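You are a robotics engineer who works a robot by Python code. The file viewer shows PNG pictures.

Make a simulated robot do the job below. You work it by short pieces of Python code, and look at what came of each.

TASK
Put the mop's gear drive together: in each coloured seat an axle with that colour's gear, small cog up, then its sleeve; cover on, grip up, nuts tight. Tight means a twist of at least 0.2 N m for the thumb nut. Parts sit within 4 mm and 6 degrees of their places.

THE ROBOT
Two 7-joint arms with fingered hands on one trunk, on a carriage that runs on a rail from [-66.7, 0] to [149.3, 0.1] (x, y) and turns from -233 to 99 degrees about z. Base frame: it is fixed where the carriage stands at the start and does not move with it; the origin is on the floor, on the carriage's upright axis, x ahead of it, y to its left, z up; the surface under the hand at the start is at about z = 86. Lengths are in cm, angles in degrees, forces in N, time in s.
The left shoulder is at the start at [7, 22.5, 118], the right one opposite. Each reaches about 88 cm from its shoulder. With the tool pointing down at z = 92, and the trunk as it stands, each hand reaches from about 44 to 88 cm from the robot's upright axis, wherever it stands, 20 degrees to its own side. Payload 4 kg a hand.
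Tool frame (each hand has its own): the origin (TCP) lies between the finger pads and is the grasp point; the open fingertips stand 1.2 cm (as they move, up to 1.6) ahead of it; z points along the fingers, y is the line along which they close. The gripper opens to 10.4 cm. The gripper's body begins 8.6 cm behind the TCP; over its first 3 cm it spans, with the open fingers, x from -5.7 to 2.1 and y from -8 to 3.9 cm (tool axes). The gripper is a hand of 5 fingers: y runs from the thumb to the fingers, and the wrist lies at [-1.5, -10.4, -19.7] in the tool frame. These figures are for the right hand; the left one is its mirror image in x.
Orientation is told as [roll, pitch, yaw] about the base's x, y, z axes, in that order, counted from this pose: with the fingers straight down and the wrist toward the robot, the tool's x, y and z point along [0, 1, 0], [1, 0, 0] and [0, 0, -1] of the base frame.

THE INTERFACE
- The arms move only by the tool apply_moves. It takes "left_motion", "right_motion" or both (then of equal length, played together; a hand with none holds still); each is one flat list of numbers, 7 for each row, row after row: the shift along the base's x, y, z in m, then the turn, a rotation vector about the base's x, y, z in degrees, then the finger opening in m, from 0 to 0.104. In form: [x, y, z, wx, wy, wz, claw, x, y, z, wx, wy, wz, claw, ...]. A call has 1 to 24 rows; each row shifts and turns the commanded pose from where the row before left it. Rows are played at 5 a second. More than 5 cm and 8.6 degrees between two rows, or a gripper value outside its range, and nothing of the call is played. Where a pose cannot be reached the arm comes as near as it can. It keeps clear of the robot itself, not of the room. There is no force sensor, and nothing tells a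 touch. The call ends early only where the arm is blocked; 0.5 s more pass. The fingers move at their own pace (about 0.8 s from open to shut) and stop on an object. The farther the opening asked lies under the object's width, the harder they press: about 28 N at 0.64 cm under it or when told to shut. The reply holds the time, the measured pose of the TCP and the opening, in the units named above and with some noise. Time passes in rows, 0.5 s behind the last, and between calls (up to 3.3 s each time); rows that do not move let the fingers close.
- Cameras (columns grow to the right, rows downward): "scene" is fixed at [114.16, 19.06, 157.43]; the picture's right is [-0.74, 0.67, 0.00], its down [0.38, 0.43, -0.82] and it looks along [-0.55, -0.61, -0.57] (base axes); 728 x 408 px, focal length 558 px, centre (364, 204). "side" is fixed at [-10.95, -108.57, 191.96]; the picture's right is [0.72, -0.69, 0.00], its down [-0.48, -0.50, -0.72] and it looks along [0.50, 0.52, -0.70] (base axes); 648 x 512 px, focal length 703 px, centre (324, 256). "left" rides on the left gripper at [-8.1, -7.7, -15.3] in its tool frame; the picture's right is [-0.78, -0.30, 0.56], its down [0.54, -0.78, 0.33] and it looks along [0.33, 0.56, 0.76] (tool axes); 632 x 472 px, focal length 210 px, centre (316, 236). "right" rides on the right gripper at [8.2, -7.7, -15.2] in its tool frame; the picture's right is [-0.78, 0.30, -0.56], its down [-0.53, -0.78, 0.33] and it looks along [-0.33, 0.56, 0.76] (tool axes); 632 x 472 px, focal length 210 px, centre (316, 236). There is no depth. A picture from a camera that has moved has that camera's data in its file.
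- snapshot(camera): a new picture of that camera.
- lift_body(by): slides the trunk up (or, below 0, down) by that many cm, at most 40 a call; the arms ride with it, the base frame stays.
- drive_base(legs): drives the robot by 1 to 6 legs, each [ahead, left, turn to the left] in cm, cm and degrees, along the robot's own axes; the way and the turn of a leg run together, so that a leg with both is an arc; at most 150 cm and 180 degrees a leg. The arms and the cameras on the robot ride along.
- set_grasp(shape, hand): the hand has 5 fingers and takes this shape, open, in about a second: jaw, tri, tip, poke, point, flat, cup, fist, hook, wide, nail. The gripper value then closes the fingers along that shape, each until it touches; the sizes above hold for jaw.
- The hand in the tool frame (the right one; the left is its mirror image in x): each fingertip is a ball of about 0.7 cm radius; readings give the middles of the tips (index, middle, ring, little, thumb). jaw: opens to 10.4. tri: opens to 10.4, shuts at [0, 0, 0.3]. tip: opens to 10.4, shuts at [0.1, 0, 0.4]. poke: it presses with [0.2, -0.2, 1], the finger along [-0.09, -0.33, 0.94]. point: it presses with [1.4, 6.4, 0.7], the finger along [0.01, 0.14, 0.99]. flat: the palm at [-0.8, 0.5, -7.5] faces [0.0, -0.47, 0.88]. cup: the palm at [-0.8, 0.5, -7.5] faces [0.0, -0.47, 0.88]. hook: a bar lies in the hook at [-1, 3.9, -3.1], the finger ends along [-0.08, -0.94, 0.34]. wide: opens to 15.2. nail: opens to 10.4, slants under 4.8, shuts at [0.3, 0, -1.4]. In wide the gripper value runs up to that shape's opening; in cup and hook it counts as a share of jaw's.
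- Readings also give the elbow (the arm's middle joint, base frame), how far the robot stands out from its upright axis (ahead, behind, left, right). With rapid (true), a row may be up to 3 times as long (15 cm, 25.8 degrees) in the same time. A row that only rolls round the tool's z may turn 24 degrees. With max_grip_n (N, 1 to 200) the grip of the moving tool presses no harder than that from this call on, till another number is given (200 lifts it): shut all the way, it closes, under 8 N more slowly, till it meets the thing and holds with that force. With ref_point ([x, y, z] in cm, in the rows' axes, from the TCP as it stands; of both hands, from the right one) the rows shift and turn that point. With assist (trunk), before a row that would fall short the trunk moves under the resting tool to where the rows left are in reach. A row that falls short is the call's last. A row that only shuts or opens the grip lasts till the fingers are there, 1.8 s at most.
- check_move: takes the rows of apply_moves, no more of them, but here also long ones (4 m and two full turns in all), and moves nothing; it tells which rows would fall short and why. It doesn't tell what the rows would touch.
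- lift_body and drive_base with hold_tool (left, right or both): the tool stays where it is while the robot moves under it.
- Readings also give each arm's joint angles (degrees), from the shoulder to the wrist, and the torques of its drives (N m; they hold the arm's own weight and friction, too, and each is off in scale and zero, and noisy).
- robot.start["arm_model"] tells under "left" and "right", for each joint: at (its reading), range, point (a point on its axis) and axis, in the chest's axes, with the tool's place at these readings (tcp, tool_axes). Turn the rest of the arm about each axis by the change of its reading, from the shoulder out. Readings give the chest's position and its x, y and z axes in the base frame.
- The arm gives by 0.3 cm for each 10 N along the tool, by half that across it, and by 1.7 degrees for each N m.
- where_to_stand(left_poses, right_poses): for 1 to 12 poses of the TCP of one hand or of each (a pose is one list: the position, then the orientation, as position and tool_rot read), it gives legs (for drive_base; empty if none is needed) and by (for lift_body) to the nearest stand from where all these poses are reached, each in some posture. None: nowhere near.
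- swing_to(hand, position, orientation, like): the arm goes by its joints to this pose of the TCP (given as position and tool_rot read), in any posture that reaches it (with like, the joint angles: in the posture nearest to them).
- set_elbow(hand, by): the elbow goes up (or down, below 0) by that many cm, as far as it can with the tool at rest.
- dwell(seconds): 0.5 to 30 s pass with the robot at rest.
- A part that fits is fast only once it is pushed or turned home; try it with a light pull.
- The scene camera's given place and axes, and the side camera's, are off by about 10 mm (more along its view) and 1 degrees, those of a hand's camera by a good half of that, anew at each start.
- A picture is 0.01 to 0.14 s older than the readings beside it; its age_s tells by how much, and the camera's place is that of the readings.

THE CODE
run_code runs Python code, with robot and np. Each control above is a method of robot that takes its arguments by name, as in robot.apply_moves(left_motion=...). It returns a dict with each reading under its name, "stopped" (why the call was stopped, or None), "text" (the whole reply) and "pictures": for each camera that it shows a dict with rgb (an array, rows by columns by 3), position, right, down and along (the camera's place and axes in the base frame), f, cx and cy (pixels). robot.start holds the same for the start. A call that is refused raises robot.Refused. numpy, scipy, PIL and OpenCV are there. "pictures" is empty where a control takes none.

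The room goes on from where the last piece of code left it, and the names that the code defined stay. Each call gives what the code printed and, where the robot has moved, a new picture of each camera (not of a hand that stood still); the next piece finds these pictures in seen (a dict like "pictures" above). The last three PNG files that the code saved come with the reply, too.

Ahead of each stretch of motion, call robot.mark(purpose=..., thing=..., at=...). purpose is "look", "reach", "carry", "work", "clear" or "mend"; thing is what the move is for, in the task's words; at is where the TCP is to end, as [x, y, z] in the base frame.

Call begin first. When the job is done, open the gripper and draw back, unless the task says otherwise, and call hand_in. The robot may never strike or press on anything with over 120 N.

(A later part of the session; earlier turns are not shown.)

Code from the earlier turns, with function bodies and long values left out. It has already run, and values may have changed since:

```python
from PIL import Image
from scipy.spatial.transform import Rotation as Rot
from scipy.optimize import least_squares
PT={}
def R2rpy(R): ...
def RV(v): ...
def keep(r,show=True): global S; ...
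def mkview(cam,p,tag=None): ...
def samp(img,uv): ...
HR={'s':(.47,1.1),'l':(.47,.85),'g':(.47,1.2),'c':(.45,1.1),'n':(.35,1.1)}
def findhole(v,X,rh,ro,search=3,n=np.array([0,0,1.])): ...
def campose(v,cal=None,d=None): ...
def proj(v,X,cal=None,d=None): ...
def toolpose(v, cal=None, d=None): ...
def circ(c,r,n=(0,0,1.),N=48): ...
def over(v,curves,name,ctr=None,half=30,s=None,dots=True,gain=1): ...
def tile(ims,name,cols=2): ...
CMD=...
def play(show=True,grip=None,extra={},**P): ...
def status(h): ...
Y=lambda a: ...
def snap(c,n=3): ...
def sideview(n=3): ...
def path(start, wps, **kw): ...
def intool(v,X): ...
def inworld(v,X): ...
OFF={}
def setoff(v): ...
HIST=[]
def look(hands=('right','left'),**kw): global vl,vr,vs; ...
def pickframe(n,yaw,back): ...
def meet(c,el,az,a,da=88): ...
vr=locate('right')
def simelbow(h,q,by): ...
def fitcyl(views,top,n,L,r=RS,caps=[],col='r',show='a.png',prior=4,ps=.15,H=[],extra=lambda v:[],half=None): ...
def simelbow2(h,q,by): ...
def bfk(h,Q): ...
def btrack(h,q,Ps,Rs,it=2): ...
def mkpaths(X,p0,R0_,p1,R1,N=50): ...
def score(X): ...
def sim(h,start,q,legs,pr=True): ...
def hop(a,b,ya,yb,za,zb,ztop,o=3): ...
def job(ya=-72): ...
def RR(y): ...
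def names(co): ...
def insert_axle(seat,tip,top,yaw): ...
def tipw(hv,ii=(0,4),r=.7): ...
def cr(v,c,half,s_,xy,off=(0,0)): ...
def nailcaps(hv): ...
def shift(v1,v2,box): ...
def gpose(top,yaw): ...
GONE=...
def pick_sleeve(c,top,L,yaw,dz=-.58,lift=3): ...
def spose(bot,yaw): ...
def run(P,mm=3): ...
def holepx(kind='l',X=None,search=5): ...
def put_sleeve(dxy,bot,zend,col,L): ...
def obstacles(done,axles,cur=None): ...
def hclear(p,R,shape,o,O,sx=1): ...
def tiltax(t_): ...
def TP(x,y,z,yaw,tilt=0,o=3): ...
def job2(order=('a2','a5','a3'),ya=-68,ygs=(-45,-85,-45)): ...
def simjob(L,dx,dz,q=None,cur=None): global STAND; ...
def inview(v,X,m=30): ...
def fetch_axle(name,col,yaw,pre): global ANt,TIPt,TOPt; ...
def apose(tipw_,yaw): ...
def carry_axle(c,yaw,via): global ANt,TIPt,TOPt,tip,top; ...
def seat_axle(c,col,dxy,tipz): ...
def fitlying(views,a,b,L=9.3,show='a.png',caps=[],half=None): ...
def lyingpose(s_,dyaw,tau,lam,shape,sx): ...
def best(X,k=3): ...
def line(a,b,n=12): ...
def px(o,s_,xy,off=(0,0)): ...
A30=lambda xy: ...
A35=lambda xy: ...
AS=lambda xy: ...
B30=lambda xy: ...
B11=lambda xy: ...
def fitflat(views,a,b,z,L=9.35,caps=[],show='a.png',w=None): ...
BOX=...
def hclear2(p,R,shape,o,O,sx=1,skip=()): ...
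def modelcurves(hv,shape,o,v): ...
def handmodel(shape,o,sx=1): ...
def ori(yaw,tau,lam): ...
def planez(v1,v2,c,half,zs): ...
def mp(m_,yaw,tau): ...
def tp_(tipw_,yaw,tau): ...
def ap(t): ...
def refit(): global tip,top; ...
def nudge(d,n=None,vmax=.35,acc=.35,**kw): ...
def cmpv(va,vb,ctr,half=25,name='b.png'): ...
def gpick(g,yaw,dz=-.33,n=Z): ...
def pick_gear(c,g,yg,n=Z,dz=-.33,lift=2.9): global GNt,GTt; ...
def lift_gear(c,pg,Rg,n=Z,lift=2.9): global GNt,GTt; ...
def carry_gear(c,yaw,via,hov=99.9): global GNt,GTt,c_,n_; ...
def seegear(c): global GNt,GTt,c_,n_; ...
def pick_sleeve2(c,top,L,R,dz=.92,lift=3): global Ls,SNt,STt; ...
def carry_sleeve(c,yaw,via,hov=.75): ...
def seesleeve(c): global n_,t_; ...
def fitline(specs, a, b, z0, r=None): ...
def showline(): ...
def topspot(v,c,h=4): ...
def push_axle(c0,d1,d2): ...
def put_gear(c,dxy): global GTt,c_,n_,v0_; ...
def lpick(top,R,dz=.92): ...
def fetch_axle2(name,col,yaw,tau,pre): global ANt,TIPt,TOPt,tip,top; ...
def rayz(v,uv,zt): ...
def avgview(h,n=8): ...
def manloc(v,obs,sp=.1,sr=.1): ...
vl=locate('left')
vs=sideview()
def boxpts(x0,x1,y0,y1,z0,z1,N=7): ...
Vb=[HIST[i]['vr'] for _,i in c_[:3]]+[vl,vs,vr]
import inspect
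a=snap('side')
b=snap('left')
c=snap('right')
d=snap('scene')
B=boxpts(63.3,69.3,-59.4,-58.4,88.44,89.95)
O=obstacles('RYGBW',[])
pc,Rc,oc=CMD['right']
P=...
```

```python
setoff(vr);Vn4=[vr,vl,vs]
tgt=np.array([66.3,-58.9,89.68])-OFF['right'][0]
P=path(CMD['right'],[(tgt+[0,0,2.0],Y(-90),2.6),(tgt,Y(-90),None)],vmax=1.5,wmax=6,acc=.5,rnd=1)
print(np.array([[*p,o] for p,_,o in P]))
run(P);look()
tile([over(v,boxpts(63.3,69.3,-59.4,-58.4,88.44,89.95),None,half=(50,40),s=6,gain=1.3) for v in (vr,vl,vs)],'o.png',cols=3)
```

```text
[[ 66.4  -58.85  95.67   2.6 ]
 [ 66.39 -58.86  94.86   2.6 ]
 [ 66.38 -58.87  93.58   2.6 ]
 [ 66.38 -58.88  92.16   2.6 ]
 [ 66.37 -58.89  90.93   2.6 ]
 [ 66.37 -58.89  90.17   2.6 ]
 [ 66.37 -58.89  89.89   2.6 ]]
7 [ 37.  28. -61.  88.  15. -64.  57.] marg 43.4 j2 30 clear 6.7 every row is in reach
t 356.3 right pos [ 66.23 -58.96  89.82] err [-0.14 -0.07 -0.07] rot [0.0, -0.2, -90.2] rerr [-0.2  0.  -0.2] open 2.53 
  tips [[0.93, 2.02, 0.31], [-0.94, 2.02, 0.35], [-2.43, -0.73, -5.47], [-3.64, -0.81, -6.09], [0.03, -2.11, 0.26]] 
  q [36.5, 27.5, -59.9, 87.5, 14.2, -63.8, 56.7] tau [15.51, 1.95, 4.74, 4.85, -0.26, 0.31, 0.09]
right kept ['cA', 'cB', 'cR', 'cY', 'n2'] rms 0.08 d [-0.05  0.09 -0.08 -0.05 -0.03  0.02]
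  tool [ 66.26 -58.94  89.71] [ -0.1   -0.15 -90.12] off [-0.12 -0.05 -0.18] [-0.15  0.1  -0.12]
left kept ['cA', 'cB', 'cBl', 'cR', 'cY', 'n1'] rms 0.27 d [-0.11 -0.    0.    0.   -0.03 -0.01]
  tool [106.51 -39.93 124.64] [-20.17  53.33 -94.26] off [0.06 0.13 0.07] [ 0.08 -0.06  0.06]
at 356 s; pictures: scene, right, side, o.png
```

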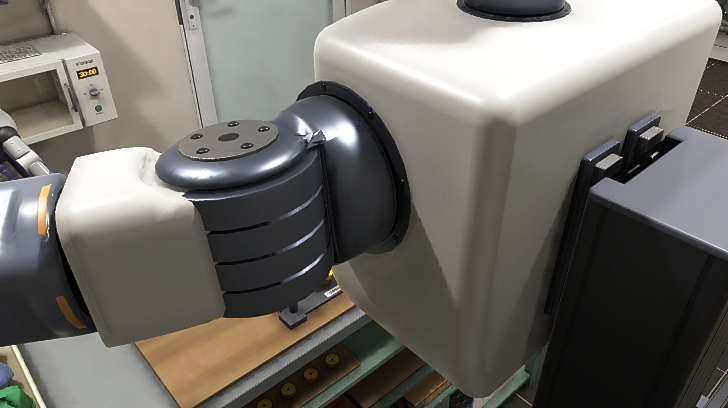

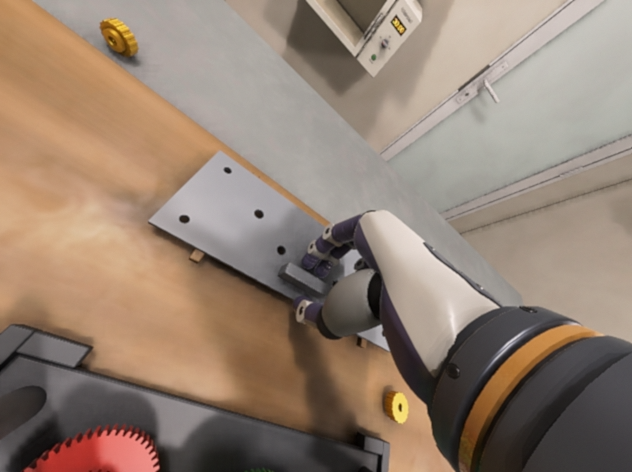

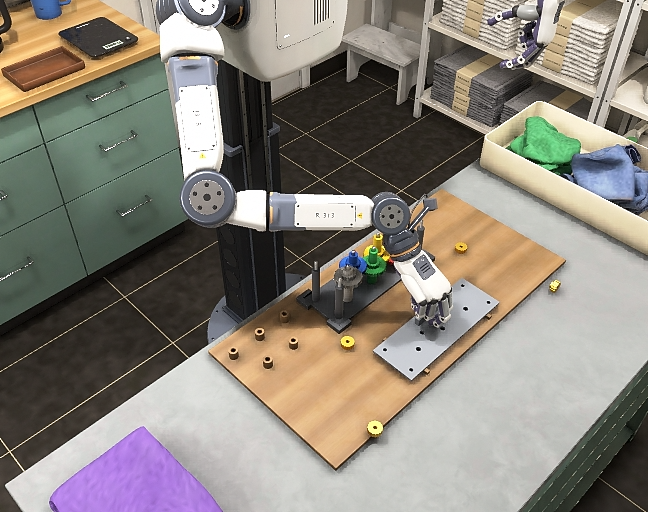

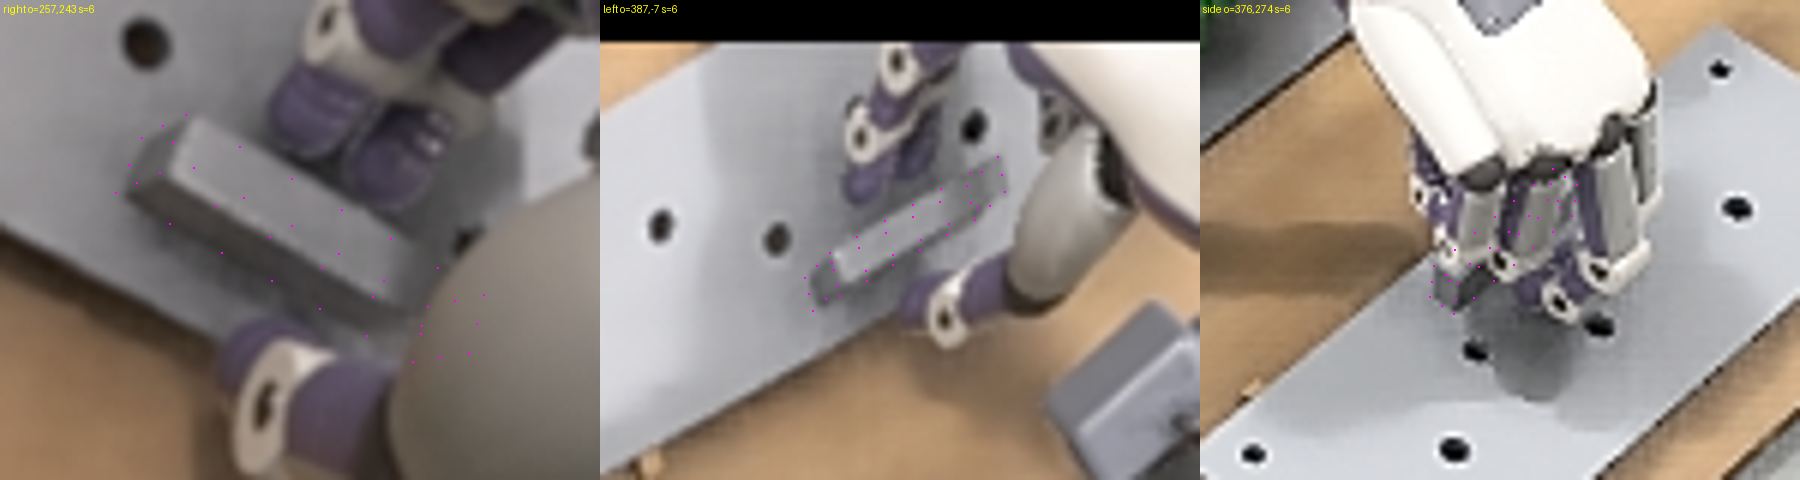

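```python
pc,Rc,oc=CMD['right'];p1=pc+[0.03,0.03,-0.18]
play(right=[(p1,Rc,oc),(p1,Rc,oc),(p1,Rc,0.),(p1,Rc,0.)],grip=22);look()
tile([over(v,boxpts(63.4,69.2,-59.4,-58.4,88.44,89.88),None,half=(50,40),s=6,gain=1.3) for v in (vr,vl,vs)],'o.png',cols=3)
```

```text
t 358.0 right pos [ 66.37 -58.92  89.72] err [-0.03 -0.06  0.01] rot [0.3, -0.3, -90.1] rerr [-0.3 -0.3 -0.1] open 0.76 
  tips [[0.76, 0.95, 0.4], [-0.73, 1.09, 0.41], [-2.49, -0.74, -5.87], [-3.59, -0.83, -6.57], [0.01, -1.04, 0.22]] 
  q [36.4, 27.5, -59.8, 87.4, 14.3, -63.3, 56.7] tau [13.53, 3.02, 3.46, 3.78, 0.21, -0.02, 0.04]
right kept ['cA', 'cB', 'cR', 'cY', 'n2'] rms 0.05 d [ 0.09 -0.08  0.04 -0.    0.05 -0.  ]
  tool [ 66.3  -58.92  89.61] [  0.26  -0.18 -90.15] off [-0.1  -0.06 -0.1 ] [-0.18 -0.26 -0.15]
left kept ['cA', 'cB', 'cBl', 'cG', 'cR', 'cY', 'n1'] rms 0.24 d [-0.13  0.01 -0.    0.01 -0.02 -0.03]
  tool [106.53 -39.91 124.64] [-20.2   53.33 -94.26] off [0.08 0.15 0.07] [ 0.08 -0.04  0.08]
at 358 s; pictures: scene, right, side, o.png
```

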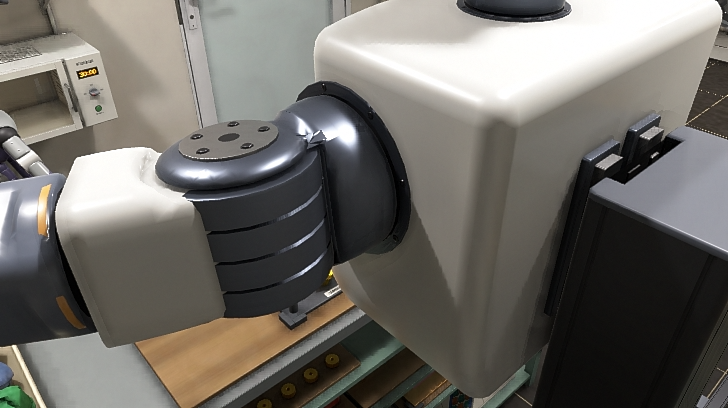

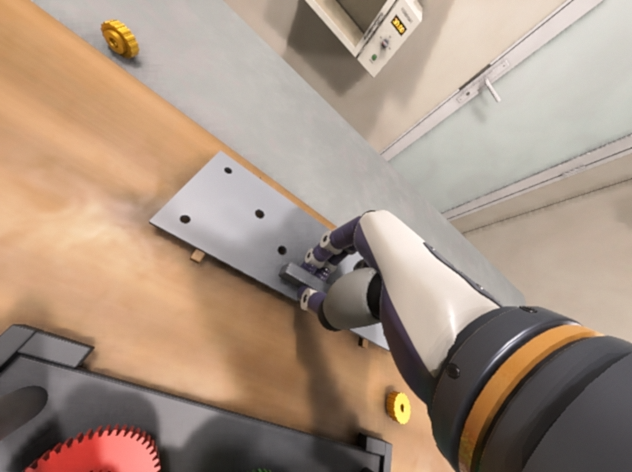

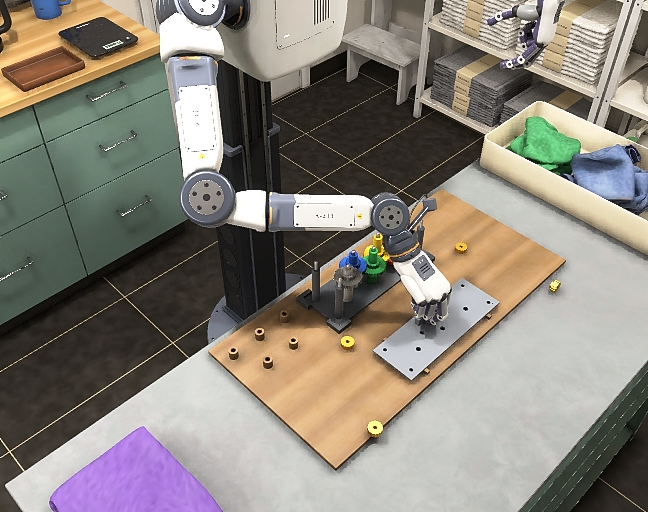

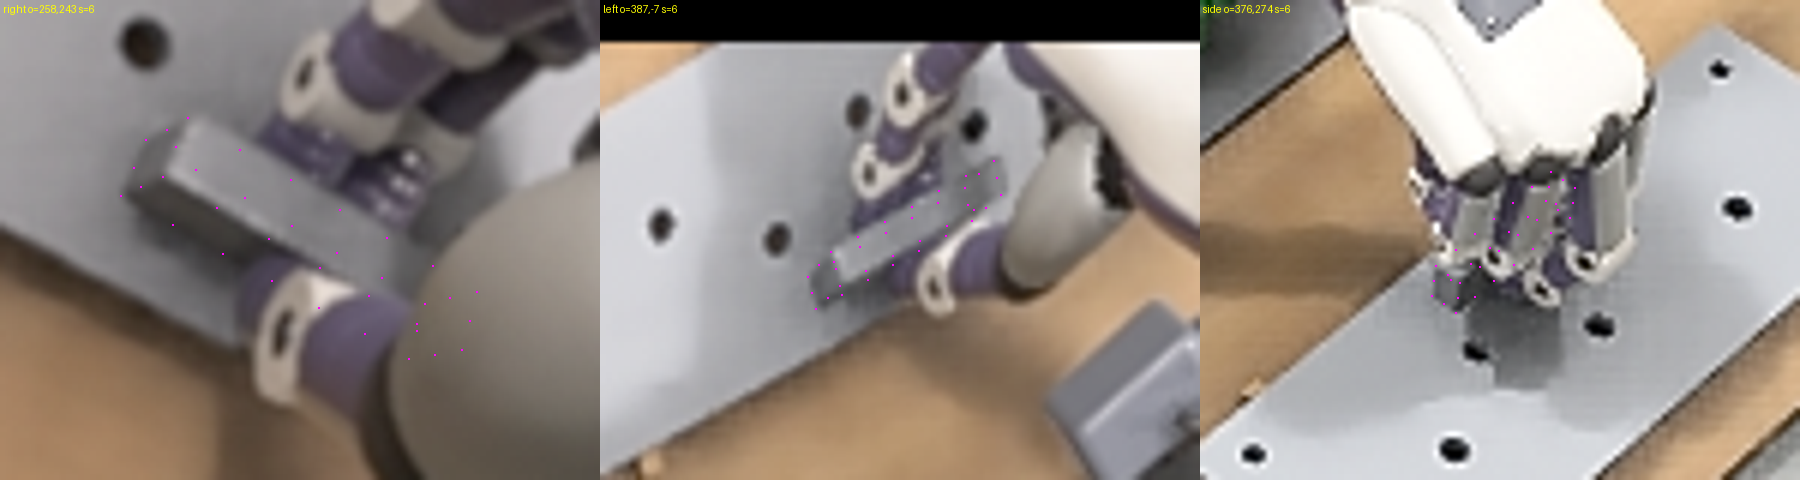

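```python
CN=['cA','cB','cC','cD','cR','cY','cG','cBl','cW']
C0=np.array([66.29,-61.88,88.44]);CH={n:PT[n]-C0 for n in CN};print({n:CH[n].round(2).tolist() for n in CN})
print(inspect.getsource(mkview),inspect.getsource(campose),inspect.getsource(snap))
VL0=avgview('left',8)
def relocate(v,names,search=2):
    res={}
    for n in names:
        o=findhole(v,PT[n],*HR[n[0]],search=search)
        if o is not None and o[1]>20: res[n]=o[0]
    return manloc(v,[(n,u,.15) for n,u in res.items()],.07,.07)
relocate(VL0,['cA','cB','cR','cY','cBl','n1'])
def leftview(n=4):
    v=dict(VL0);v['rgb']=np.mean([snap('left')['rgb'] for _ in range(n)],0).round().astype(np.uint8);return v
def coverfit(V,p,R,search=3,tol=.8,sig={'right':.2,'left':.15,'side':.2},verbose=True,skip={},prior=(1,3)):
    for it in range(2):
        obs=[]
        for v in V:
            for n in CN:
                if n in skip.get(v['cam'],()): continue
                X=p+R@CH[n];o=findhole(v,X,.45,1.1,search=search if it==0 else 1.5,n=R[:,2])
                if o is not None and o[1]>25: obs.append((v,n,o[0]))
        def res(e): return np.array([proj(v,p+e[:3]+RV(e[3:])@R@CH[n])-u for v,n,u in obs])
        w=np.array([sig[v['cam']] for v,_,_ in obs])[:,None];k=np.ones(len(obs),bool)
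        f=lambda e:np.r_[(res(e)/w)[k].ravel(),e[:3]/prior[0],e[3:]/prior[1]]
        s=least_squares(f,np.zeros(6),loss='cauchy',f_scale=3);k=np.hypot(*res(s.x).T)<tol
        s=least_squares(f,s.x,loss='soft_l1',f_scale=2);E=res(s.x);p=p+s.x[:3];R=RV(s.x[3:])@R
    if verbose:
        print([(v['cam'][0],n,e.round(1).tolist(),'' if kk else 'X') for (v,n,u),e,kk in zip(obs,E,k)])
        print('cover',p.round(3),'rv',Rot.from_matrix(R).as_rotvec(degrees=True).round(2),'sd',np.sqrt(np.diag(np.linalg.inv(s.jac.T@s.jac))).round(2))
    return p,R
def coverover(V,p,R,name='o.png',half=(80,60),s=5):
    cur=[p+(circ(CH[n],.45,12))@R.T for n in CN]+[p+(np.array(c)-C0)@R.T for c in boxpts(52.8,79.8,-66.6,-57.15,87.94,88.44,N=12)]
    tile([over(v,cur,None,half=half,s=s) for v in V],name,cols=2)
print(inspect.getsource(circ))
vr=avgview('right',6);relocate(vr,['cA','cB','cR','cY','n2']);vl=leftview();vs=sideview()
cp,cR_=coverfit([vr,vl,vs],C0,np.eye(3))
CIN=(intool(vr,cp),vr['tR'].T@cR_);print(CIN)
```

```text
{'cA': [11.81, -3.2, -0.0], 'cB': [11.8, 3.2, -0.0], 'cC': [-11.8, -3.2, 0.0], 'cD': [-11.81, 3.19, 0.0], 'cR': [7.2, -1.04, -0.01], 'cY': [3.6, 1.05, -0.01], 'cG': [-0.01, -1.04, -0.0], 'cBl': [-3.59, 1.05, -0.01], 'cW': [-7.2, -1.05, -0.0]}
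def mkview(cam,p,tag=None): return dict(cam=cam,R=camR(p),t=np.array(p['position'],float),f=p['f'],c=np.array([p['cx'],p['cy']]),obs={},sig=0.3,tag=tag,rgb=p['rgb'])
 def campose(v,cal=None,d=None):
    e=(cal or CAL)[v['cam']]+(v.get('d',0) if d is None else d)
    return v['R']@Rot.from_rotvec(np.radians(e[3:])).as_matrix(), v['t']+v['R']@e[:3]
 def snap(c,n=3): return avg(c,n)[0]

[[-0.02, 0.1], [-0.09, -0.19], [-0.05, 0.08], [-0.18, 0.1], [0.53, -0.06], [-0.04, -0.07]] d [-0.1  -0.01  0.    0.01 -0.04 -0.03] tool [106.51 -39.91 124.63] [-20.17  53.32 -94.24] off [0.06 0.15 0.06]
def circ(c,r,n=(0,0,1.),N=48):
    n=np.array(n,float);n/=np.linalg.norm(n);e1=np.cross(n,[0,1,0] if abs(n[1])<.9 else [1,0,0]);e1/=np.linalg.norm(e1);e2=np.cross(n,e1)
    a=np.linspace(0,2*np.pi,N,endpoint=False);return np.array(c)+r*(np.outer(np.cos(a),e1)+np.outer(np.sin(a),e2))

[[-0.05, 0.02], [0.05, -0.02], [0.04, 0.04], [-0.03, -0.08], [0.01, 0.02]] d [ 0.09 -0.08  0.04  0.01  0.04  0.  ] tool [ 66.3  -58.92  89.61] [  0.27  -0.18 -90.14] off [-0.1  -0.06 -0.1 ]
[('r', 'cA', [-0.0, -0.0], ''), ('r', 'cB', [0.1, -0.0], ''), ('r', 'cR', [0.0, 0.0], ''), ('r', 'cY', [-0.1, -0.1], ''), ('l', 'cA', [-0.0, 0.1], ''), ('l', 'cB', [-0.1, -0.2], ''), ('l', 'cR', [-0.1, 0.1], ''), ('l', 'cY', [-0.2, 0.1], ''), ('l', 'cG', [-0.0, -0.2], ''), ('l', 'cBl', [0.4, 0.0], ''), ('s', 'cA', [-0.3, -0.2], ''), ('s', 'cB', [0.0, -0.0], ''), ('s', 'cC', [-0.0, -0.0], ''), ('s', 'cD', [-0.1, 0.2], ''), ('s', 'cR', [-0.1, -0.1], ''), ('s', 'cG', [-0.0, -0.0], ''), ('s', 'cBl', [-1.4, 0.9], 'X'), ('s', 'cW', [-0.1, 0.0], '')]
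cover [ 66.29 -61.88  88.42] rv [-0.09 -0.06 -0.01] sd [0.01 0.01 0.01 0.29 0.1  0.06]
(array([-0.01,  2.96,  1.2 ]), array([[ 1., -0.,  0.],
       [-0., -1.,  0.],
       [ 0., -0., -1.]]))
at 358 s; pictures: none, as the robot has not moved
```

```python
GONE|=set(CN)
robot.mark(purpose='carry',thing='cover',at=[66.3,-40.4,98.2])
nudge([0,0,2.2],vmax=.6,acc=.3)
def cmeas(search=5,show=True,**kw):
    global vr,vl,vs,cp,cR_,CIN
    vr=avgview('right',8);vr['tp'],vr['tR']=toolpose(vr);vl=leftview();vs=sideview()
    cp,cR_=coverfit([vr,vl,vs],inworld(vr,CIN[0]),vr['tR']@CIN[1],search=search,**kw)
    CIN=(intool(vr,cp),vr['tR'].T@cR_);print('in tool',CIN[0],Rot.from_matrix(CIN[1]@np.diag([1,-1,-1])).as_rotvec(degrees=True),'tool',vr['tp'],R2rpy(vr['tR']))
    if show: coverover([vr,vl,vs],cp,cR_,half=(100,75),s=4)
cmeas()
```

```text
t 359.7 right pos [ 66.32 -58.88  91.88] err [-0.08 -0.02 -0.03] rot [0.3, 0.0, -90.3] rerr [-0.  -0.3 -0.3] open 0.67 
  tips [[0.76, 0.95, 0.4], [-0.76, 1.03, 0.38], [-2.54, -0.43, -6.54], [-3.67, -0.6, -7.01], [0.01, -1.04, 0.22]] 
  q [38.1, 28.6, -59.9, 90.4, 16.3, -66.5, 56.7] tau [17.62, 1.35, 5.41, 5.11, -0.29, 0.38, 0.12]
[('r', 'cA', [-0.0, 0.6], ''), ('r', 'cB', [0.1, 0.2], ''), ('r', 'cR', [0.0, 0.2], ''), ('r', 'cY', [0.1, 0.2], ''), ('l', 'cA', [-0.1, -0.1], ''), ('l', 'cB', [-0.1, -0.4], ''), ('l', 'cR', [-0.2, -0.1], ''), ('l', 'cY', [-0.2, -0.1], ''), ('l', 'cBl', [-0.1, 0.0], ''), ('s', 'cA', [0.1, -0.4], ''), ('s', 'cB', [0.1, -0.3], ''), ('s', 'cC', [0.1, -0.1], ''), ('s', 'cD', [0.1, -0.1], ''), ('s', 'cR', [0.1, -0.3], ''), ('s', 'cG', [0.1, -0.3], ''), ('s', 'cBl', [-0.7, 0.3], ''), ('s', 'cW', [0.2, -0.2], '')]
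cover [ 66.28 -61.83  90.51] rv [ 2.05  0.01 -0.8 ] sd [0.01 0.01 0.02 0.33 0.11 0.06]
in tool [-0.04  2.93  1.33] [ 1.97 -0.16  0.57] tool [ 66.33 -58.91  91.85] [  0.15   0.08 -90.23]
Traceback (most recent call last):
  File "code225", line 10, in <module>
    cmeas()
    ~~~~~^^
  File "code225", line 9, in cmeas
    if show: coverover([vr,vl,vs],cp,cR_,half=(100,75),s=4)
             ~~~~~~~~~^^^^^^^^^^^^^^^^^^^^^^^^^^^^^^^^^^^^^
  File "code224", line 32, in coverover
    cur=[p+(circ(CH[n],.45,12))@R.T for n in CN]+[p+(np.array(c)-C0)@R.T for c in boxpts(52.8,79.8,-66.6,-57.15,87.94,88.44,N=12)]
            ~~~~^^^^^^^^^^^^^^
  File "code13", line 9, in circ
    n=np.array(n,float);n/=np.linalg.norm(n);e1=np.cross(n,[0,1,0] if abs(n[1])<.9 else [1,0,0]);e1/=np.linalg.norm(e1);e2=np.cross(n,e1)
                                                                          ~^^^
IndexError: too many indices for array: array is 0-dimensional, but 1 were indexed
at 360 s; pictures: scene, right, side
```

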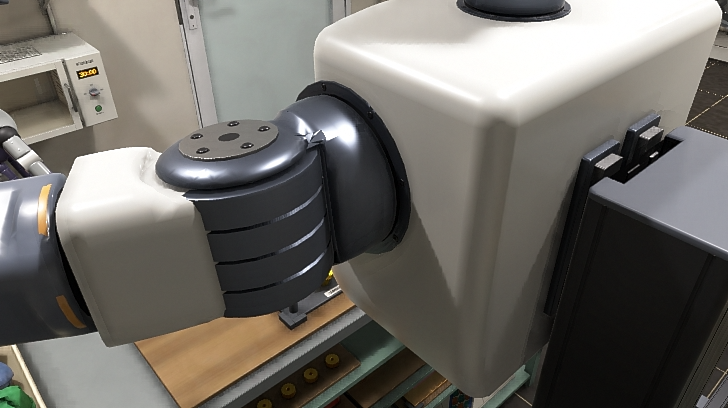

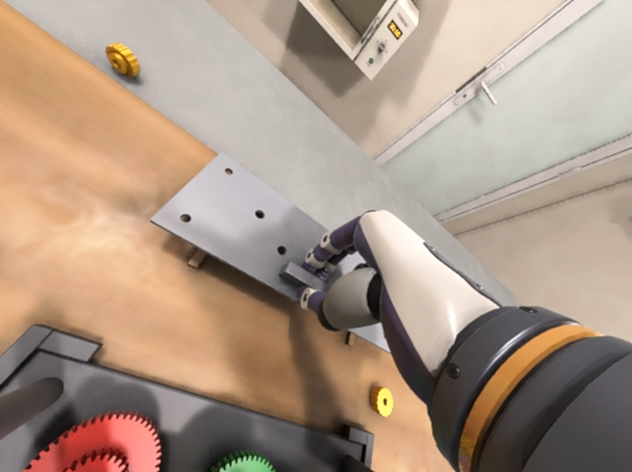

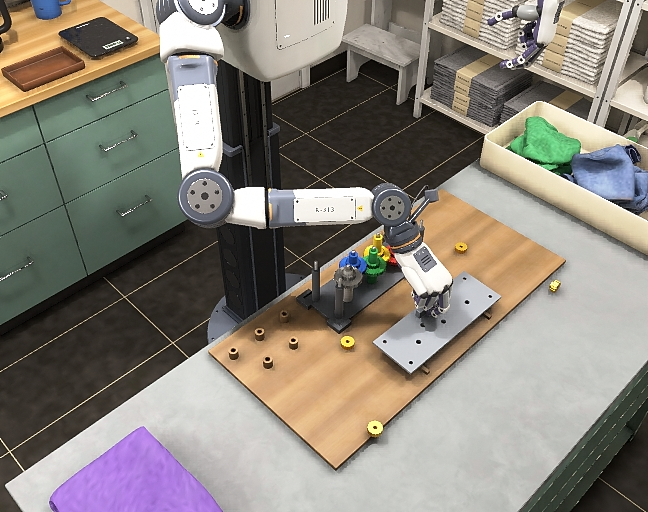

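```python
def coverover(V,p,R,name='o.png',half=(80,60),s=5):
    cur=[p+(circ(CH[n],.45,N=12))@R.T for n in CN]+[p+(np.array(c)-C0)@R.T for c in boxpts(52.8,79.8,-66.6,-57.15,87.94,88.44,N=12)]
    tile([over(v,cur,None,half=half,s=s) for v in V],name,cols=2)
CT0=np.array([66.29,-43.37,97.0])
def covercmd(pt,Rt=np.eye(3)):
    # commanded pose that moves the cover from its measured pose to (pt,Rt)
    pc,Rc,oc=CMD['right'];D=Rt@cR_.T
    return pt+D@(pc-cp),D@Rc
p2,R2=covercmd(CT0+[0,0,3.2]);print(p2,R2rpy(R2))
pc,Rc,oc=CMD['right']
P=path(CMD['right'],[(np.array([p2[0],-56.0,p2[2]+.6]),R2,None),(p2+[0,-3,.6],R2,None),(p2,R2,None)],vmax=1.8,wmax=2,acc=.4,rnd=3)
cpts=np.concatenate(boxpts(52.8,79.8,-66.6,-57.15,87.94,88.44))-C0
for p,R,o in P:
    W=p+(CIN[0]+cpts@CIN[1].T)@R.T;print(p.round(1),'near edge y %.1f low z %.1f'%(W[:,1].max(),W[:,2].min()))
run(P)
cmeas()
```

```text
[ 66.38 -40.34 101.49] [ -0.01  -2.05 -89.2 ]
[ 66.4 -58.8  92.2] near edge y -56.8 low z 90.1
[ 66.4 -58.6  92.8] near edge y -56.7 low z 90.8
[ 66.4 -58.3  93.8] near edge y -56.4 low z 91.9
[ 66.4 -57.9  95.2] near edge y -56.1 low z 93.3
[ 66.4 -57.4  97. ] near edge y -55.6 low z 95.1
[ 66.4 -57.   98.7] near edge y -55.2 low z 96.8
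[ 66.4 -56.4 100.3] near edge y -54.6 low z 98.4
[ 66.4 -55.5 101.4] near edge y -53.7 low z 99.6
[ 66.4 -54.1 102. ] near edge y -52.3 low z 100.2
[ 66.4 -52.5 102.1] near edge y -50.7 low z 100.3
[ 66.4 -50.7 102.1] near edge y -48.9 low z 100.3
[ 66.4 -48.9 102.1] near edge y -47.1 low z 100.3
[ 66.4 -47.1 102.1] near edge y -45.3 low z 100.3
[ 66.4 -45.4 102.1] near edge y -43.6 low z 100.3
[ 66.4 -43.6 102. ] near edge y -41.8 low z 100.3
[ 66.4 -42.2 101.9] near edge y -40.4 low z 100.1
[ 66.4 -41.2 101.7] near edge y -39.4 low z 99.9
[ 66.4 -40.6 101.5] near edge y -38.8 low z 99.8
[ 66.4 -40.3 101.5] near edge y -38.5 low z 99.7
19 [ 28.  42. -62. 135.   8. -93.  70.] marg 8.5 j2 42 clear 8.3 every row is in reach
t 363.9 right pos [ 66.5  -40.39 101.2 ] err [ 0.12 -0.05 -0.29] rot [0.0, -1.8, -89.3] rerr [ 0.25 -0.01 -0.1 ] open 0.59 
  tips [[1.06, 1.01, 0.39], [-0.83, 1.01, 0.44], [-2.51, -0.37, -6.51], [-3.64, -0.63, -7.09], [0.04, -1.15, 0.29]] 
  q [28.0, 41.8, -62.3, 135.2, 8.0, -92.4, 69.4] tau [11.14, 4.71, 4.65, 5.21, -0.42, 0.29, 0.07]
[('r', 'cA', [-0.3, 0.0], ''), ('r', 'cB', [-0.4, -0.1], ''), ('r', 'cR', [-0.4, 0.1], ''), ('r', 'cY', [-1.1, -1.1], 'X'), ('l', 'cA', [0.0, -0.2], ''), ('l', 'cB', [0.0, -0.3], ''), ('l', 'cC', [-0.1, -0.1], ''), ('l', 'cR', [0.1, -0.2], ''), ('l', 'cY', [-0.1, -0.2], ''), ('l', 'cG', [0.0, -0.3], ''), ('l', 'cW', [-0.6, -2.8], 'X'), ('s', 'cA', [-0.2, -0.0], ''), ('s', 'cB', [-0.2, 0.1], ''), ('s', 'cC', [-0.2, -0.1], ''), ('s', 'cD', [-0.1, 0.1], ''), ('s', 'cR', [-0.2, 0.0], ''), ('s', 'cY', [-0.3, -0.1], ''), ('s', 'cG', [-0.3, -0.0], ''), ('s', 'cBl', [-1.7, 0.8], 'X'), ('s', 'cW', [-0.2, -0.0], '')]
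cover [ 66.44 -43.26  99.99] rv [ 0.14 -0.17  1.18] sd [0.01 0.01 0.01 0.26 0.07 0.05]
in tool [0.09 2.88 1.28] [ 1.92  0.4  -0.35] tool [ 66.31 -40.34 101.18] [ -0.23  -1.78 -89.17]
at 364 s; pictures: scene, right, side, o.png
```

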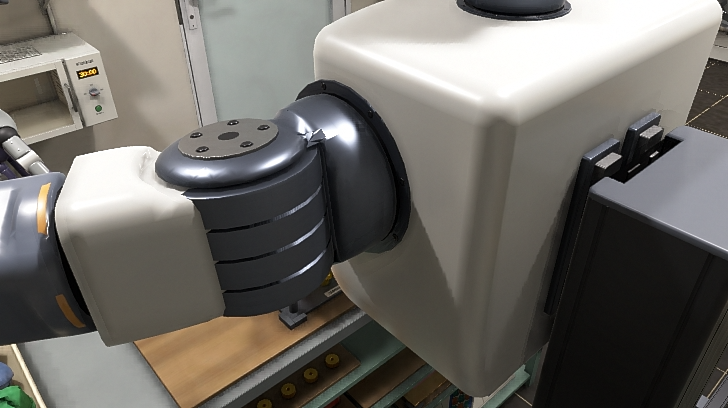

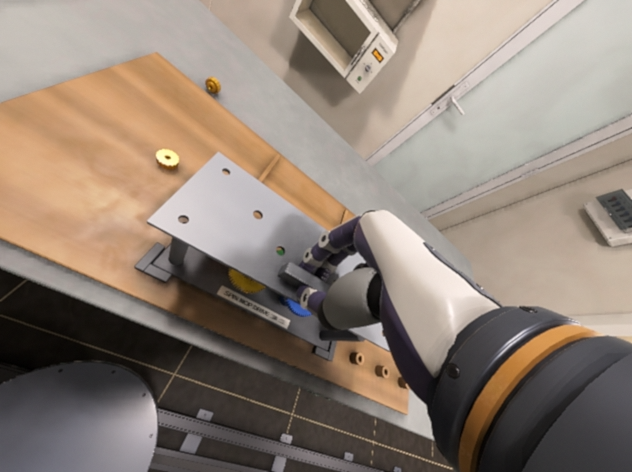

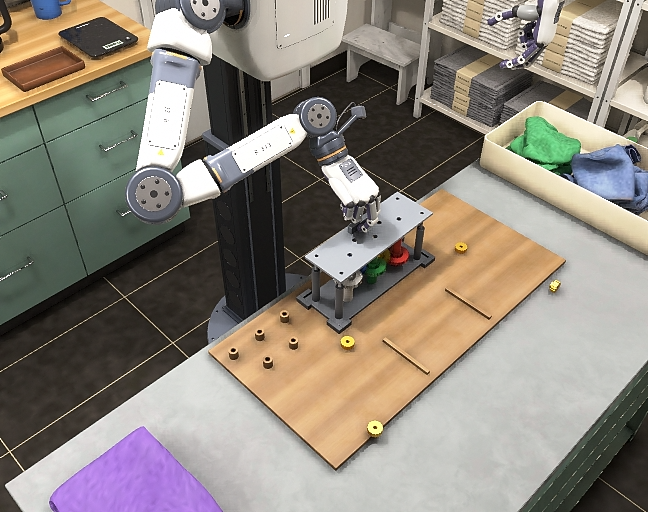

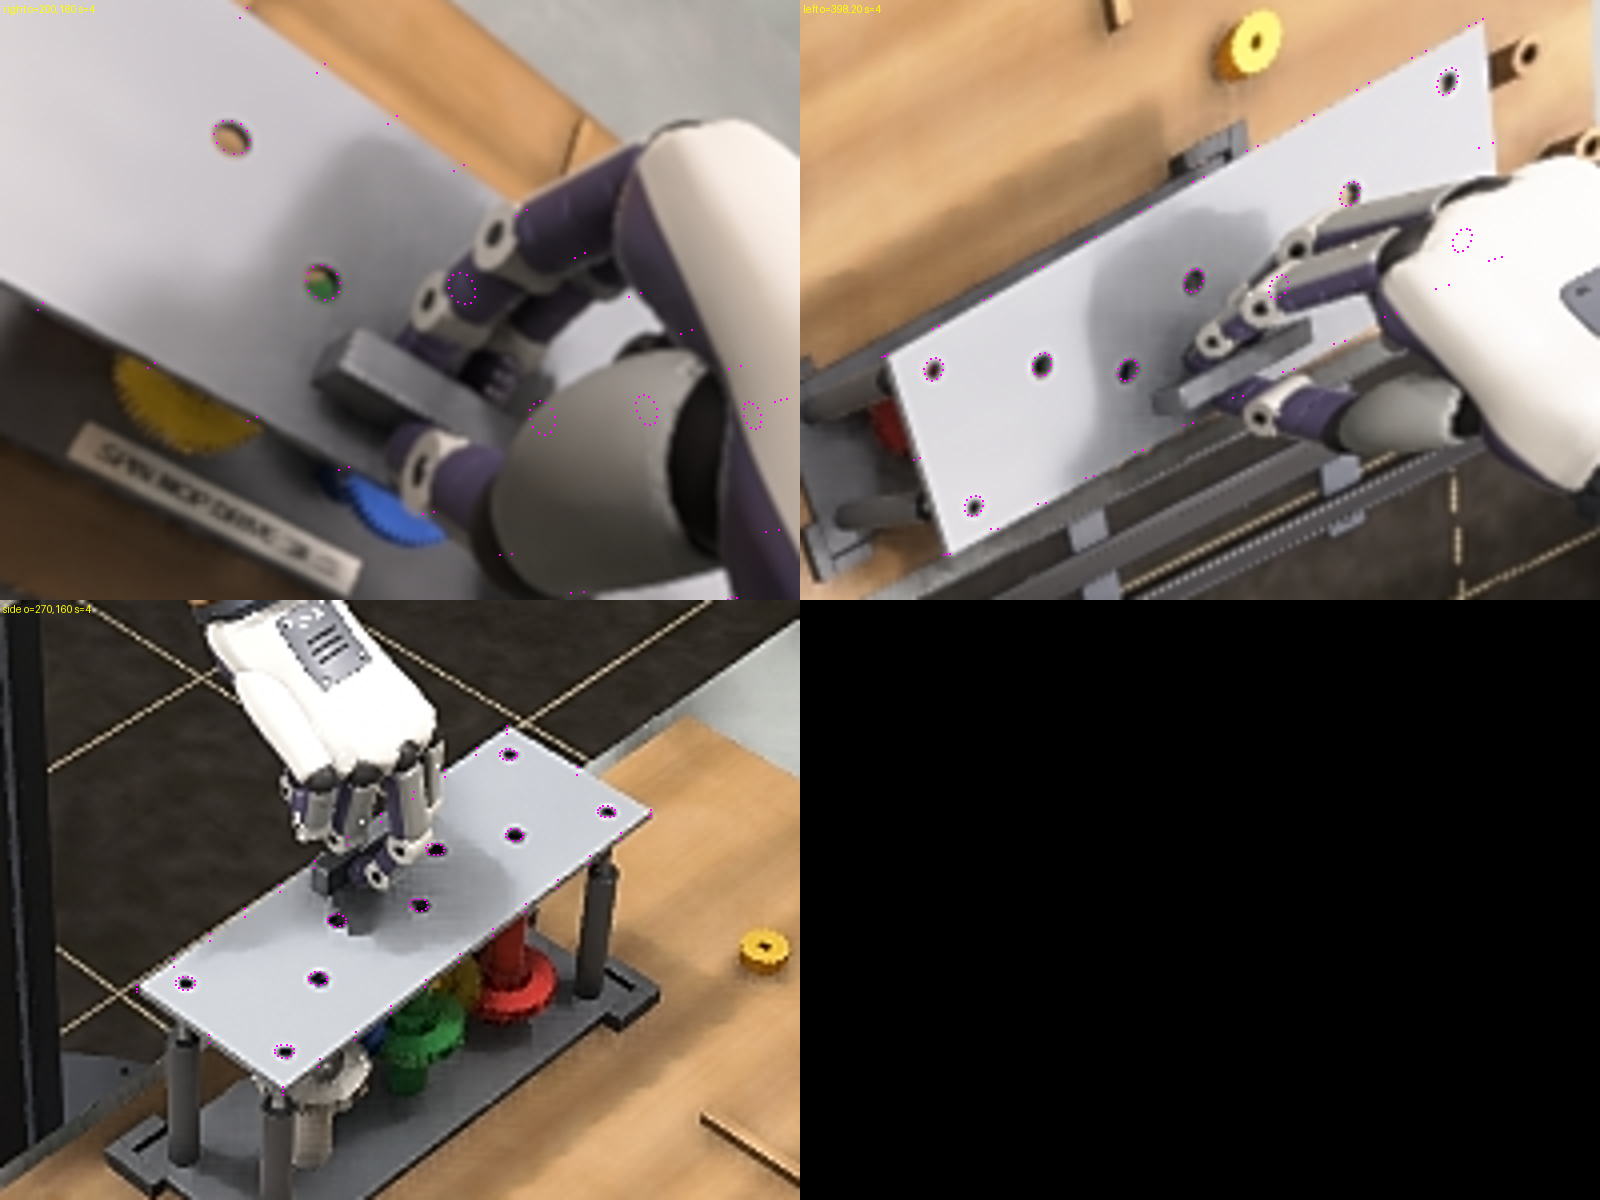

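```python
def findhole2(v,X,n,search=3,rh=.45,ro=1.0):
    vb=dict(v);vb['rgb']=v['rgb'][:,:,2:3];o=findhole(vb,X,rh,1.1,search=search,n=n)
    if o is None: return None
    c,sc=o;g=v['rgb'][:,:,2].astype(float);uv=proj(v,X)
    e1=np.cross(n,[0,1,0]);e1/=np.linalg.norm(e1);e2=np.cross(n,e1)
    ring=proj(v,circ(X,ro,n,24))-uv;rv_=samp(g,c+ring);o_=np.median(rv_)
    if np.percentile(rv_,8)<.72*o_: return None
    xy=np.stack(np.meshgrid(np.linspace(-1,1,41),np.linspace(-1,1,41)),-1).reshape(-1,2);xy=xy[np.hypot(*xy.T)<=1]*.8
    off=proj(v,X+np.outer(xy[:,0],e1)+np.outer(xy[:,1],e2))-uv
    for _ in range(5):
        w=np.clip((o_-samp(g,c+off))/o_-.1,0,.2)
        if w.sum()<1: return None
        c=c+(off*w[:,None]).sum(0)/w.sum()
    return c,sc
src=inspect.getsource(coverfit).replace("findhole(v,X,.45,1.1,search=search if it==0 else 1.5,n=R[:,2])","findhole2(v,X,R[:,2],search=search if it==0 else 1.5)")
exec(src)
print('at rest');coverfit([VL0,HIST[-1]['vs'],HIST[-1]['vr']],C0,np.eye(3))
print('now');cp,cR_=coverfit([vr,vl,vs],cp,cR_)
coverfit([vl,vs],cp,cR_);coverfit([vr,vs],cp,cR_);coverfit([vr,vl],cp,cR_)
o=findhole(vl,PT['n1'],*HR['n']);print(o[0]-proj(vl,PT['n1']));o=findhole(vl,PT['n2'],*HR['n']);print(o[0]-proj(vl,PT['n2']))
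o=findhole(vr,PT['n1'],*HR['n']);print(o[0]-proj(vr,PT['n1']))
```

```text
at rest
[('l', 'cA', [0.0, 0.1], ''), ('l', 'cB', [-0.0, -0.2], ''), ('l', 'cR', [-0.0, 0.0], ''), ('l', 'cY', [-0.3, 0.0], ''), ('s', 'cA', [-0.5, -0.2], ''), ('s', 'cB', [-0.0, -0.0], ''), ('s', 'cC', [-0.0, -0.1], ''), ('s', 'cD', [-0.0, 0.1], ''), ('s', 'cR', [-0.1, -0.2], ''), ('s', 'cG', [0.0, 0.0], ''), ('s', 'cW', [-0.1, -0.0], ''), ('r', 'cA', [0.0, 0.1], ''), ('r', 'cB', [0.2, 0.0], ''), ('r', 'cR', [0.1, 0.1], ''), ('r', 'cY', [-0.1, -0.3], '')]
cover [ 66.28 -61.89  88.44] rv [-0.02  0.05  0.02] sd [0.01 0.01 0.02 0.3  0.11 0.06]
now
[('r', 'cA', [-0.2, -0.2], ''), ('r', 'cB', [-0.4, 0.0], ''), ('r', 'cR', [0.1, -0.0], ''), ('r', 'cY', [-0.2, -0.2], ''), ('l', 'cA', [-0.0, -0.0], ''), ('l', 'cB', [0.1, -0.2], ''), ('l', 'cC', [-0.1, -0.1], ''), ('l', 'cR', [0.0, -0.1], ''), ('l', 'cY', [-0.1, -0.1], ''), ('l', 'cG', [0.0, -0.3], ''), ('s', 'cA', [-0.3, 0.1], ''), ('s', 'cB', [-0.3, 0.1], ''), ('s', 'cC', [-0.2, -0.1], ''), ('s', 'cD', [-0.1, -0.0], ''), ('s', 'cR', [-0.3, 0.1], ''), ('s', 'cY', [-0.3, -0.2], ''), ('s', 'cG', [-0.1, 0.1], ''), ('s', 'cW', [-0.2, -0.0], '')]
cover [ 66.43 -43.24  99.98] rv [ 0.59 -0.08  1.2 ] sd [0.01 0.01 0.01 0.25 0.07 0.05]
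[('l', 'cA', [-0.0, 0.0], ''), ('l', 'cB', [-0.0, -0.2], ''), ('l', 'cC', [-0.1, -0.1], ''), ('l', 'cR', [-0.0, -0.1], ''), ('l', 'cY', [-0.2, -0.0], ''), ('l', 'cG', [-0.1, -0.2], ''), ('s', 'cA', [-0.2, -0.1], ''), ('s', 'cB', [-0.2, -0.0], ''), ('s', 'cC', [-0.1, -0.2], ''), ('s', 'cD', [-0.0, -0.0], ''), ('s', 'cR', [-0.2, -0.1], ''), ('s', 'cY', [-0.2, -0.3], ''), ('s', 'cG', [-0.0, -0.0], ''), ('s', 'cW', [-0.1, -0.1], '')]
cover [ 66.46 -43.24  99.99] rv [ 0.31 -0.13  1.21] sd [0.01 0.01 0.01 0.32 0.08 0.06]
[('r', 'cA', [-0.1, -0.2], ''), ('r', 'cB', [-0.2, -0.0], ''), ('r', 'cR', [0.2, -0.1], ''), ('r', 'cY', [-0.0, -0.4], ''), ('s', 'cA', [-0.3, 0.2], ''), ('s', 'cB', [-0.3, 0.1], ''), ('s', 'cC', [-0.1, -0.0], ''), ('s', 'cD', [-0.0, 0.0], ''), ('s', 'cR', [-0.2, 0.1], ''), ('s', 'cY', [-0.3, -0.1], ''), ('s', 'cG', [-0.0, 0.2], ''), ('s', 'cW', [-0.1, 0.0], '')]
cover [ 66.42 -43.27  99.99] rv [ 0.68 -0.02  1.27] sd [0.01 0.01 0.02 0.32 0.11 0.08]
[('r', 'cA', [-0.1, 0.0], ''), ('r', 'cB', [-0.3, 0.1], ''), ('r', 'cR', [0.1, 0.1], ''), ('r', 'cY', [-0.2, -0.1], ''), ('l', 'cA', [-0.0, -0.0], ''), ('l', 'cB', [0.1, -0.2], ''), ('l', 'cC', [0.0, 0.1], ''), ('l', 'cR', [0.1, -0.1], ''), ('l', 'cY', [-0.1, -0.0], ''), ('l', 'cG', [0.1, -0.2], '')]
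cover [ 66.42 -43.23  99.98] rv [ 0.73 -0.04  1.13] sd [0.01 0.01 0.02 0.3  0.08 0.06]
[0.03 0.1 ]
[ 0.32 -0.06]
[0.28 0.96]
at 364 s; pictures: none, as the robot has not moved
```

```python
cp=np.array([66.44,-43.24,99.99]);cR_=RV(np.array([.4,-.1,1.2]))
p2,R2=covercmd(CT0+[0,0,2.25])
play(right=path(CMD['right'],[(p2,R2,None)],vmax=.35,wmax=.6,acc=.25))
cmeas(search=3,show=False);coverfit([vl,vs],cp,cR_)
```

```text
t 365.2 right pos [ 66.2  -40.67 100.67] err [-0.09 -0.21 -0.06] rot [0.1, -2.4, -90.5] rerr [ 0.05 -0.21 -0.09] open 0.59 
  tips [[1.06, 1.01, 0.39], [-0.83, 1.01, 0.44], [-2.51, -0.37, -6.51], [-3.64, -0.63, -7.09], [0.04, -1.15, 0.29]] 
  q [27.0, 41.4, -62.7, 134.2, 6.0, -92.1, 70.6] tau [9.94, 4.08, 4.43, 4.63, -0.54, 0.3, 0.15]
[('r', 'cA', [0.1, -0.4], ''), ('r', 'cB', [-0.0, 0.4], ''), ('r', 'cR', [0.6, 0.1], ''), ('r', 'cY', [0.6, -0.0], ''), ('l', 'cA', [-0.1, 0.2], ''), ('l', 'cB', [0.0, 0.2], ''), ('l', 'cC', [-0.4, -0.1], ''), ('l', 'cR', [-0.0, -0.0], ''), ('l', 'cY', [-0.2, 0.0], ''), ('l', 'cG', [-0.1, -0.3], ''), ('s', 'cA', [0.1, 0.0], ''), ('s', 'cB', [0.1, 0.0], ''), ('s', 'cC', [-0.4, -0.3], ''), ('s', 'cD', [-0.2, -0.2], ''), ('s', 'cR', [0.0, 0.1], ''), ('s', 'cY', [0.3, -0.1], ''), ('s', 'cG', [-0.1, -0.0], ''), ('s', 'cW', [-0.4, -0.2], '')]
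cover [ 66.3  -43.43  99.31] rv [-0.16 -0.19 -0.22] sd [0.01 0.01 0.01 0.3  0.08 0.06]
in tool [0.03 2.85 1.2 ] [ 2.13  0.28 -0.38] tool [ 66.29 -40.53 100.4 ] [ -0.08  -2.29 -90.6 ]
[('l', 'cA', [0.0, 0.2], ''), ('l', 'cB', [0.1, 0.1], ''), ('l', 'cC', [-0.3, -0.2], ''), ('l', 'cR', [0.1, -0.1], ''), ('l', 'cY', [-0.2, -0.0], ''), ('l', 'cG', [-0.0, -0.4], ''), ('s', 'cA', [0.1, -0.0], ''), ('s', 'cB', [0.0, 0.1], ''), ('s', 'cC', [-0.4, -0.3], ''), ('s', 'cD', [-0.2, -0.0], ''), ('s', 'cR', [0.0, 0.1], ''), ('s', 'cY', [0.3, -0.0], ''), ('s', 'cG', [-0.1, -0.0], ''), ('s', 'cW', [-0.4, -0.2], '')]
cover [ 66.28 -43.44  99.31] rv [-0.52 -0.24 -0.21] sd [0.01 0.01 0.01 0.33 0.09 0.07]
at 365 s; pictures: scene, right, side
```

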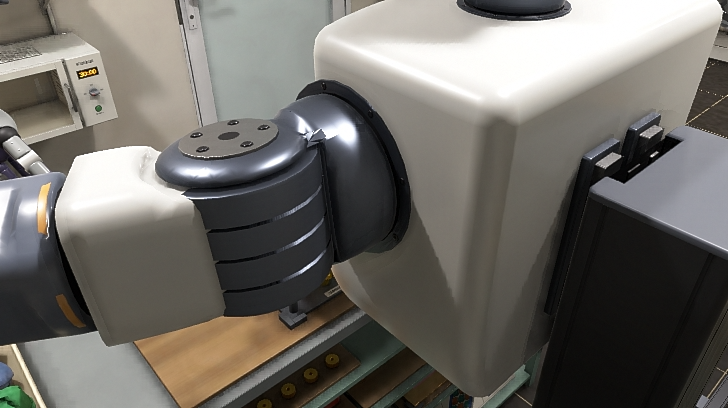

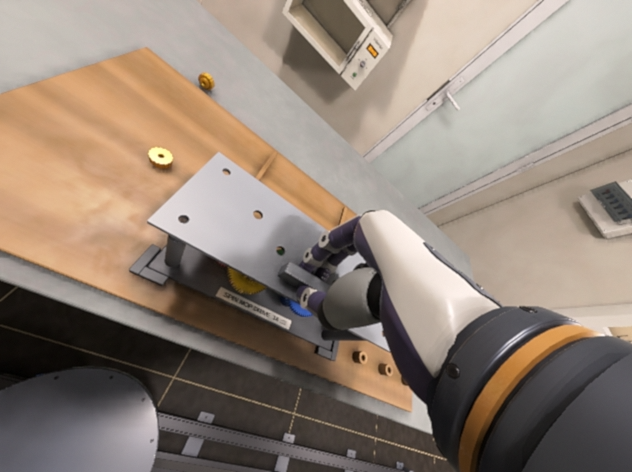

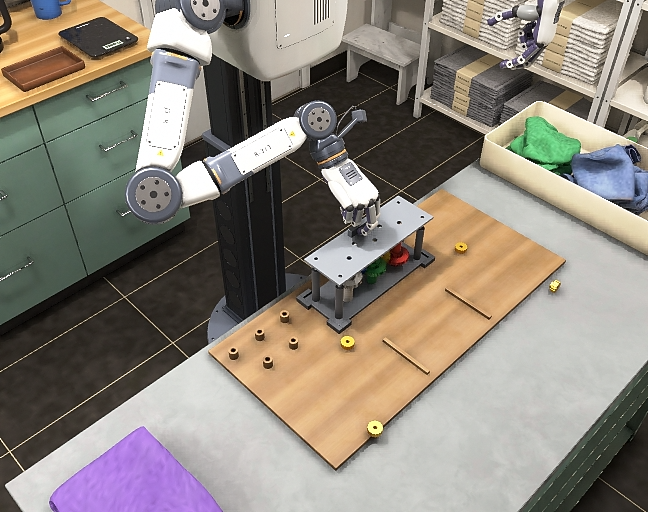

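```python
cp=np.array([66.29,-43.43,99.31]);cR_=RV(np.array([-.2,-.2,-.18]))
p2,R2=covercmd(CT0+[0,0,2.2]);p3=p2-[0,0,1.0]
play(right=path(CMD['right'],[(p2,R2,None),(p3,R2,None)],vmax=.25,wmax=.5,acc=.2,rnd=.03))
cmeas(search=3,show=False);coverfit([vl,vs],cp,cR_)
tile([over(vl,[np.array([[0,0,0.]])],None,ctr=cp,half=(100,75),s=4),over(vs,[np.array([[0,0,0.]])],None,ctr=cp,half=(100,75),s=4),over(vr,[np.array([[0,0,0.]])],None,ctr=cp+[7,0,0],half=(100,75),s=4)],'o.png')
```

```text
t 366.5 right pos [ 66.19 -40.55  99.43] err [-0.09 -0.14 -0.2 ] rot [0.0, -2.3, -90.2] rerr [-0.05 -0.31  0.02] open 0.58 
  tips [[0.81, 1.03, 0.27], [-0.83, 1.01, 0.44], [-2.51, -0.37, -6.51], [-3.64, -0.63, -7.09], [0.04, -1.15, 0.29]] 
  q [26.1, 41.7, -63.2, 133.0, 5.0, -90.1, 70.5] tau [9.96, 4.45, 4.17, 4.95, -0.6, 0.32, 0.19]
[('r', 'cA', [0.1, -0.1], ''), ('r', 'cB', [-1.3, -1.4], 'X'), ('r', 'cR', [-0.1, 0.0], ''), ('r', 'cY', [-0.3, -0.0], ''), ('l', 'cA', [0.1, 0.0], ''), ('l', 'cB', [0.6, 0.1], ''), ('l', 'cC', [-0.0, -0.2], ''), ('l', 'cR', [0.0, -0.2], ''), ('l', 'cY', [-0.7, 0.4], ''), ('l', 'cG', [-0.1, -0.4], ''), ('s', 'cA', [-0.2, 0.3], ''), ('s', 'cB', [-0.2, 0.1], ''), ('s', 'cC', [-0.4, 0.1], ''), ('s', 'cD', [-0.2, -0.2], ''), ('s', 'cR', [0.0, -0.1], ''), ('s', 'cY', [0.2, -0.2], ''), ('s', 'cG', [0.2, 0.0], ''), ('s', 'cW', [-0.1, -0.2], '')]
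cover [ 66.23 -43.41  98.26] rv [ 1.14  0.05 -0.39] sd [0.01 0.01 0.01 0.33 0.07 0.06]
in tool [0.03 2.83 1.32] [3.38 0.01 0.33] tool [ 66.21 -40.53  99.47] [ -0.07  -2.25 -90.06]
[('l', 'cA', [0.1, 0.0], ''), ('l', 'cB', [0.2, 0.2], ''), ('l', 'cC', [-0.0, -0.0], ''), ('l', 'cR', [-0.1, -0.1], ''), ('l', 'cY', [-1.0, 0.6], 'X'), ('l', 'cG', [-0.3, -0.2], ''), ('s', 'cA', [-0.1, 0.1], ''), ('s', 'cB', [-0.1, 0.3], ''), ('s', 'cC', [-0.4, -0.1], ''), ('s', 'cD', [-0.2, 0.0], ''), ('s', 'cR', [0.1, -0.2], ''), ('s', 'cY', [0.3, -0.1], ''), ('s', 'cG', [0.3, -0.0], ''), ('s', 'cW', [-0.1, -0.3], '')]
cover [ 66.26 -43.4   98.23] rv [ 0.11  0.01 -0.45] sd [0.01 0.01 0.02 0.39 0.08 0.06]
at 367 s; pictures: scene, right, side, o.png
```

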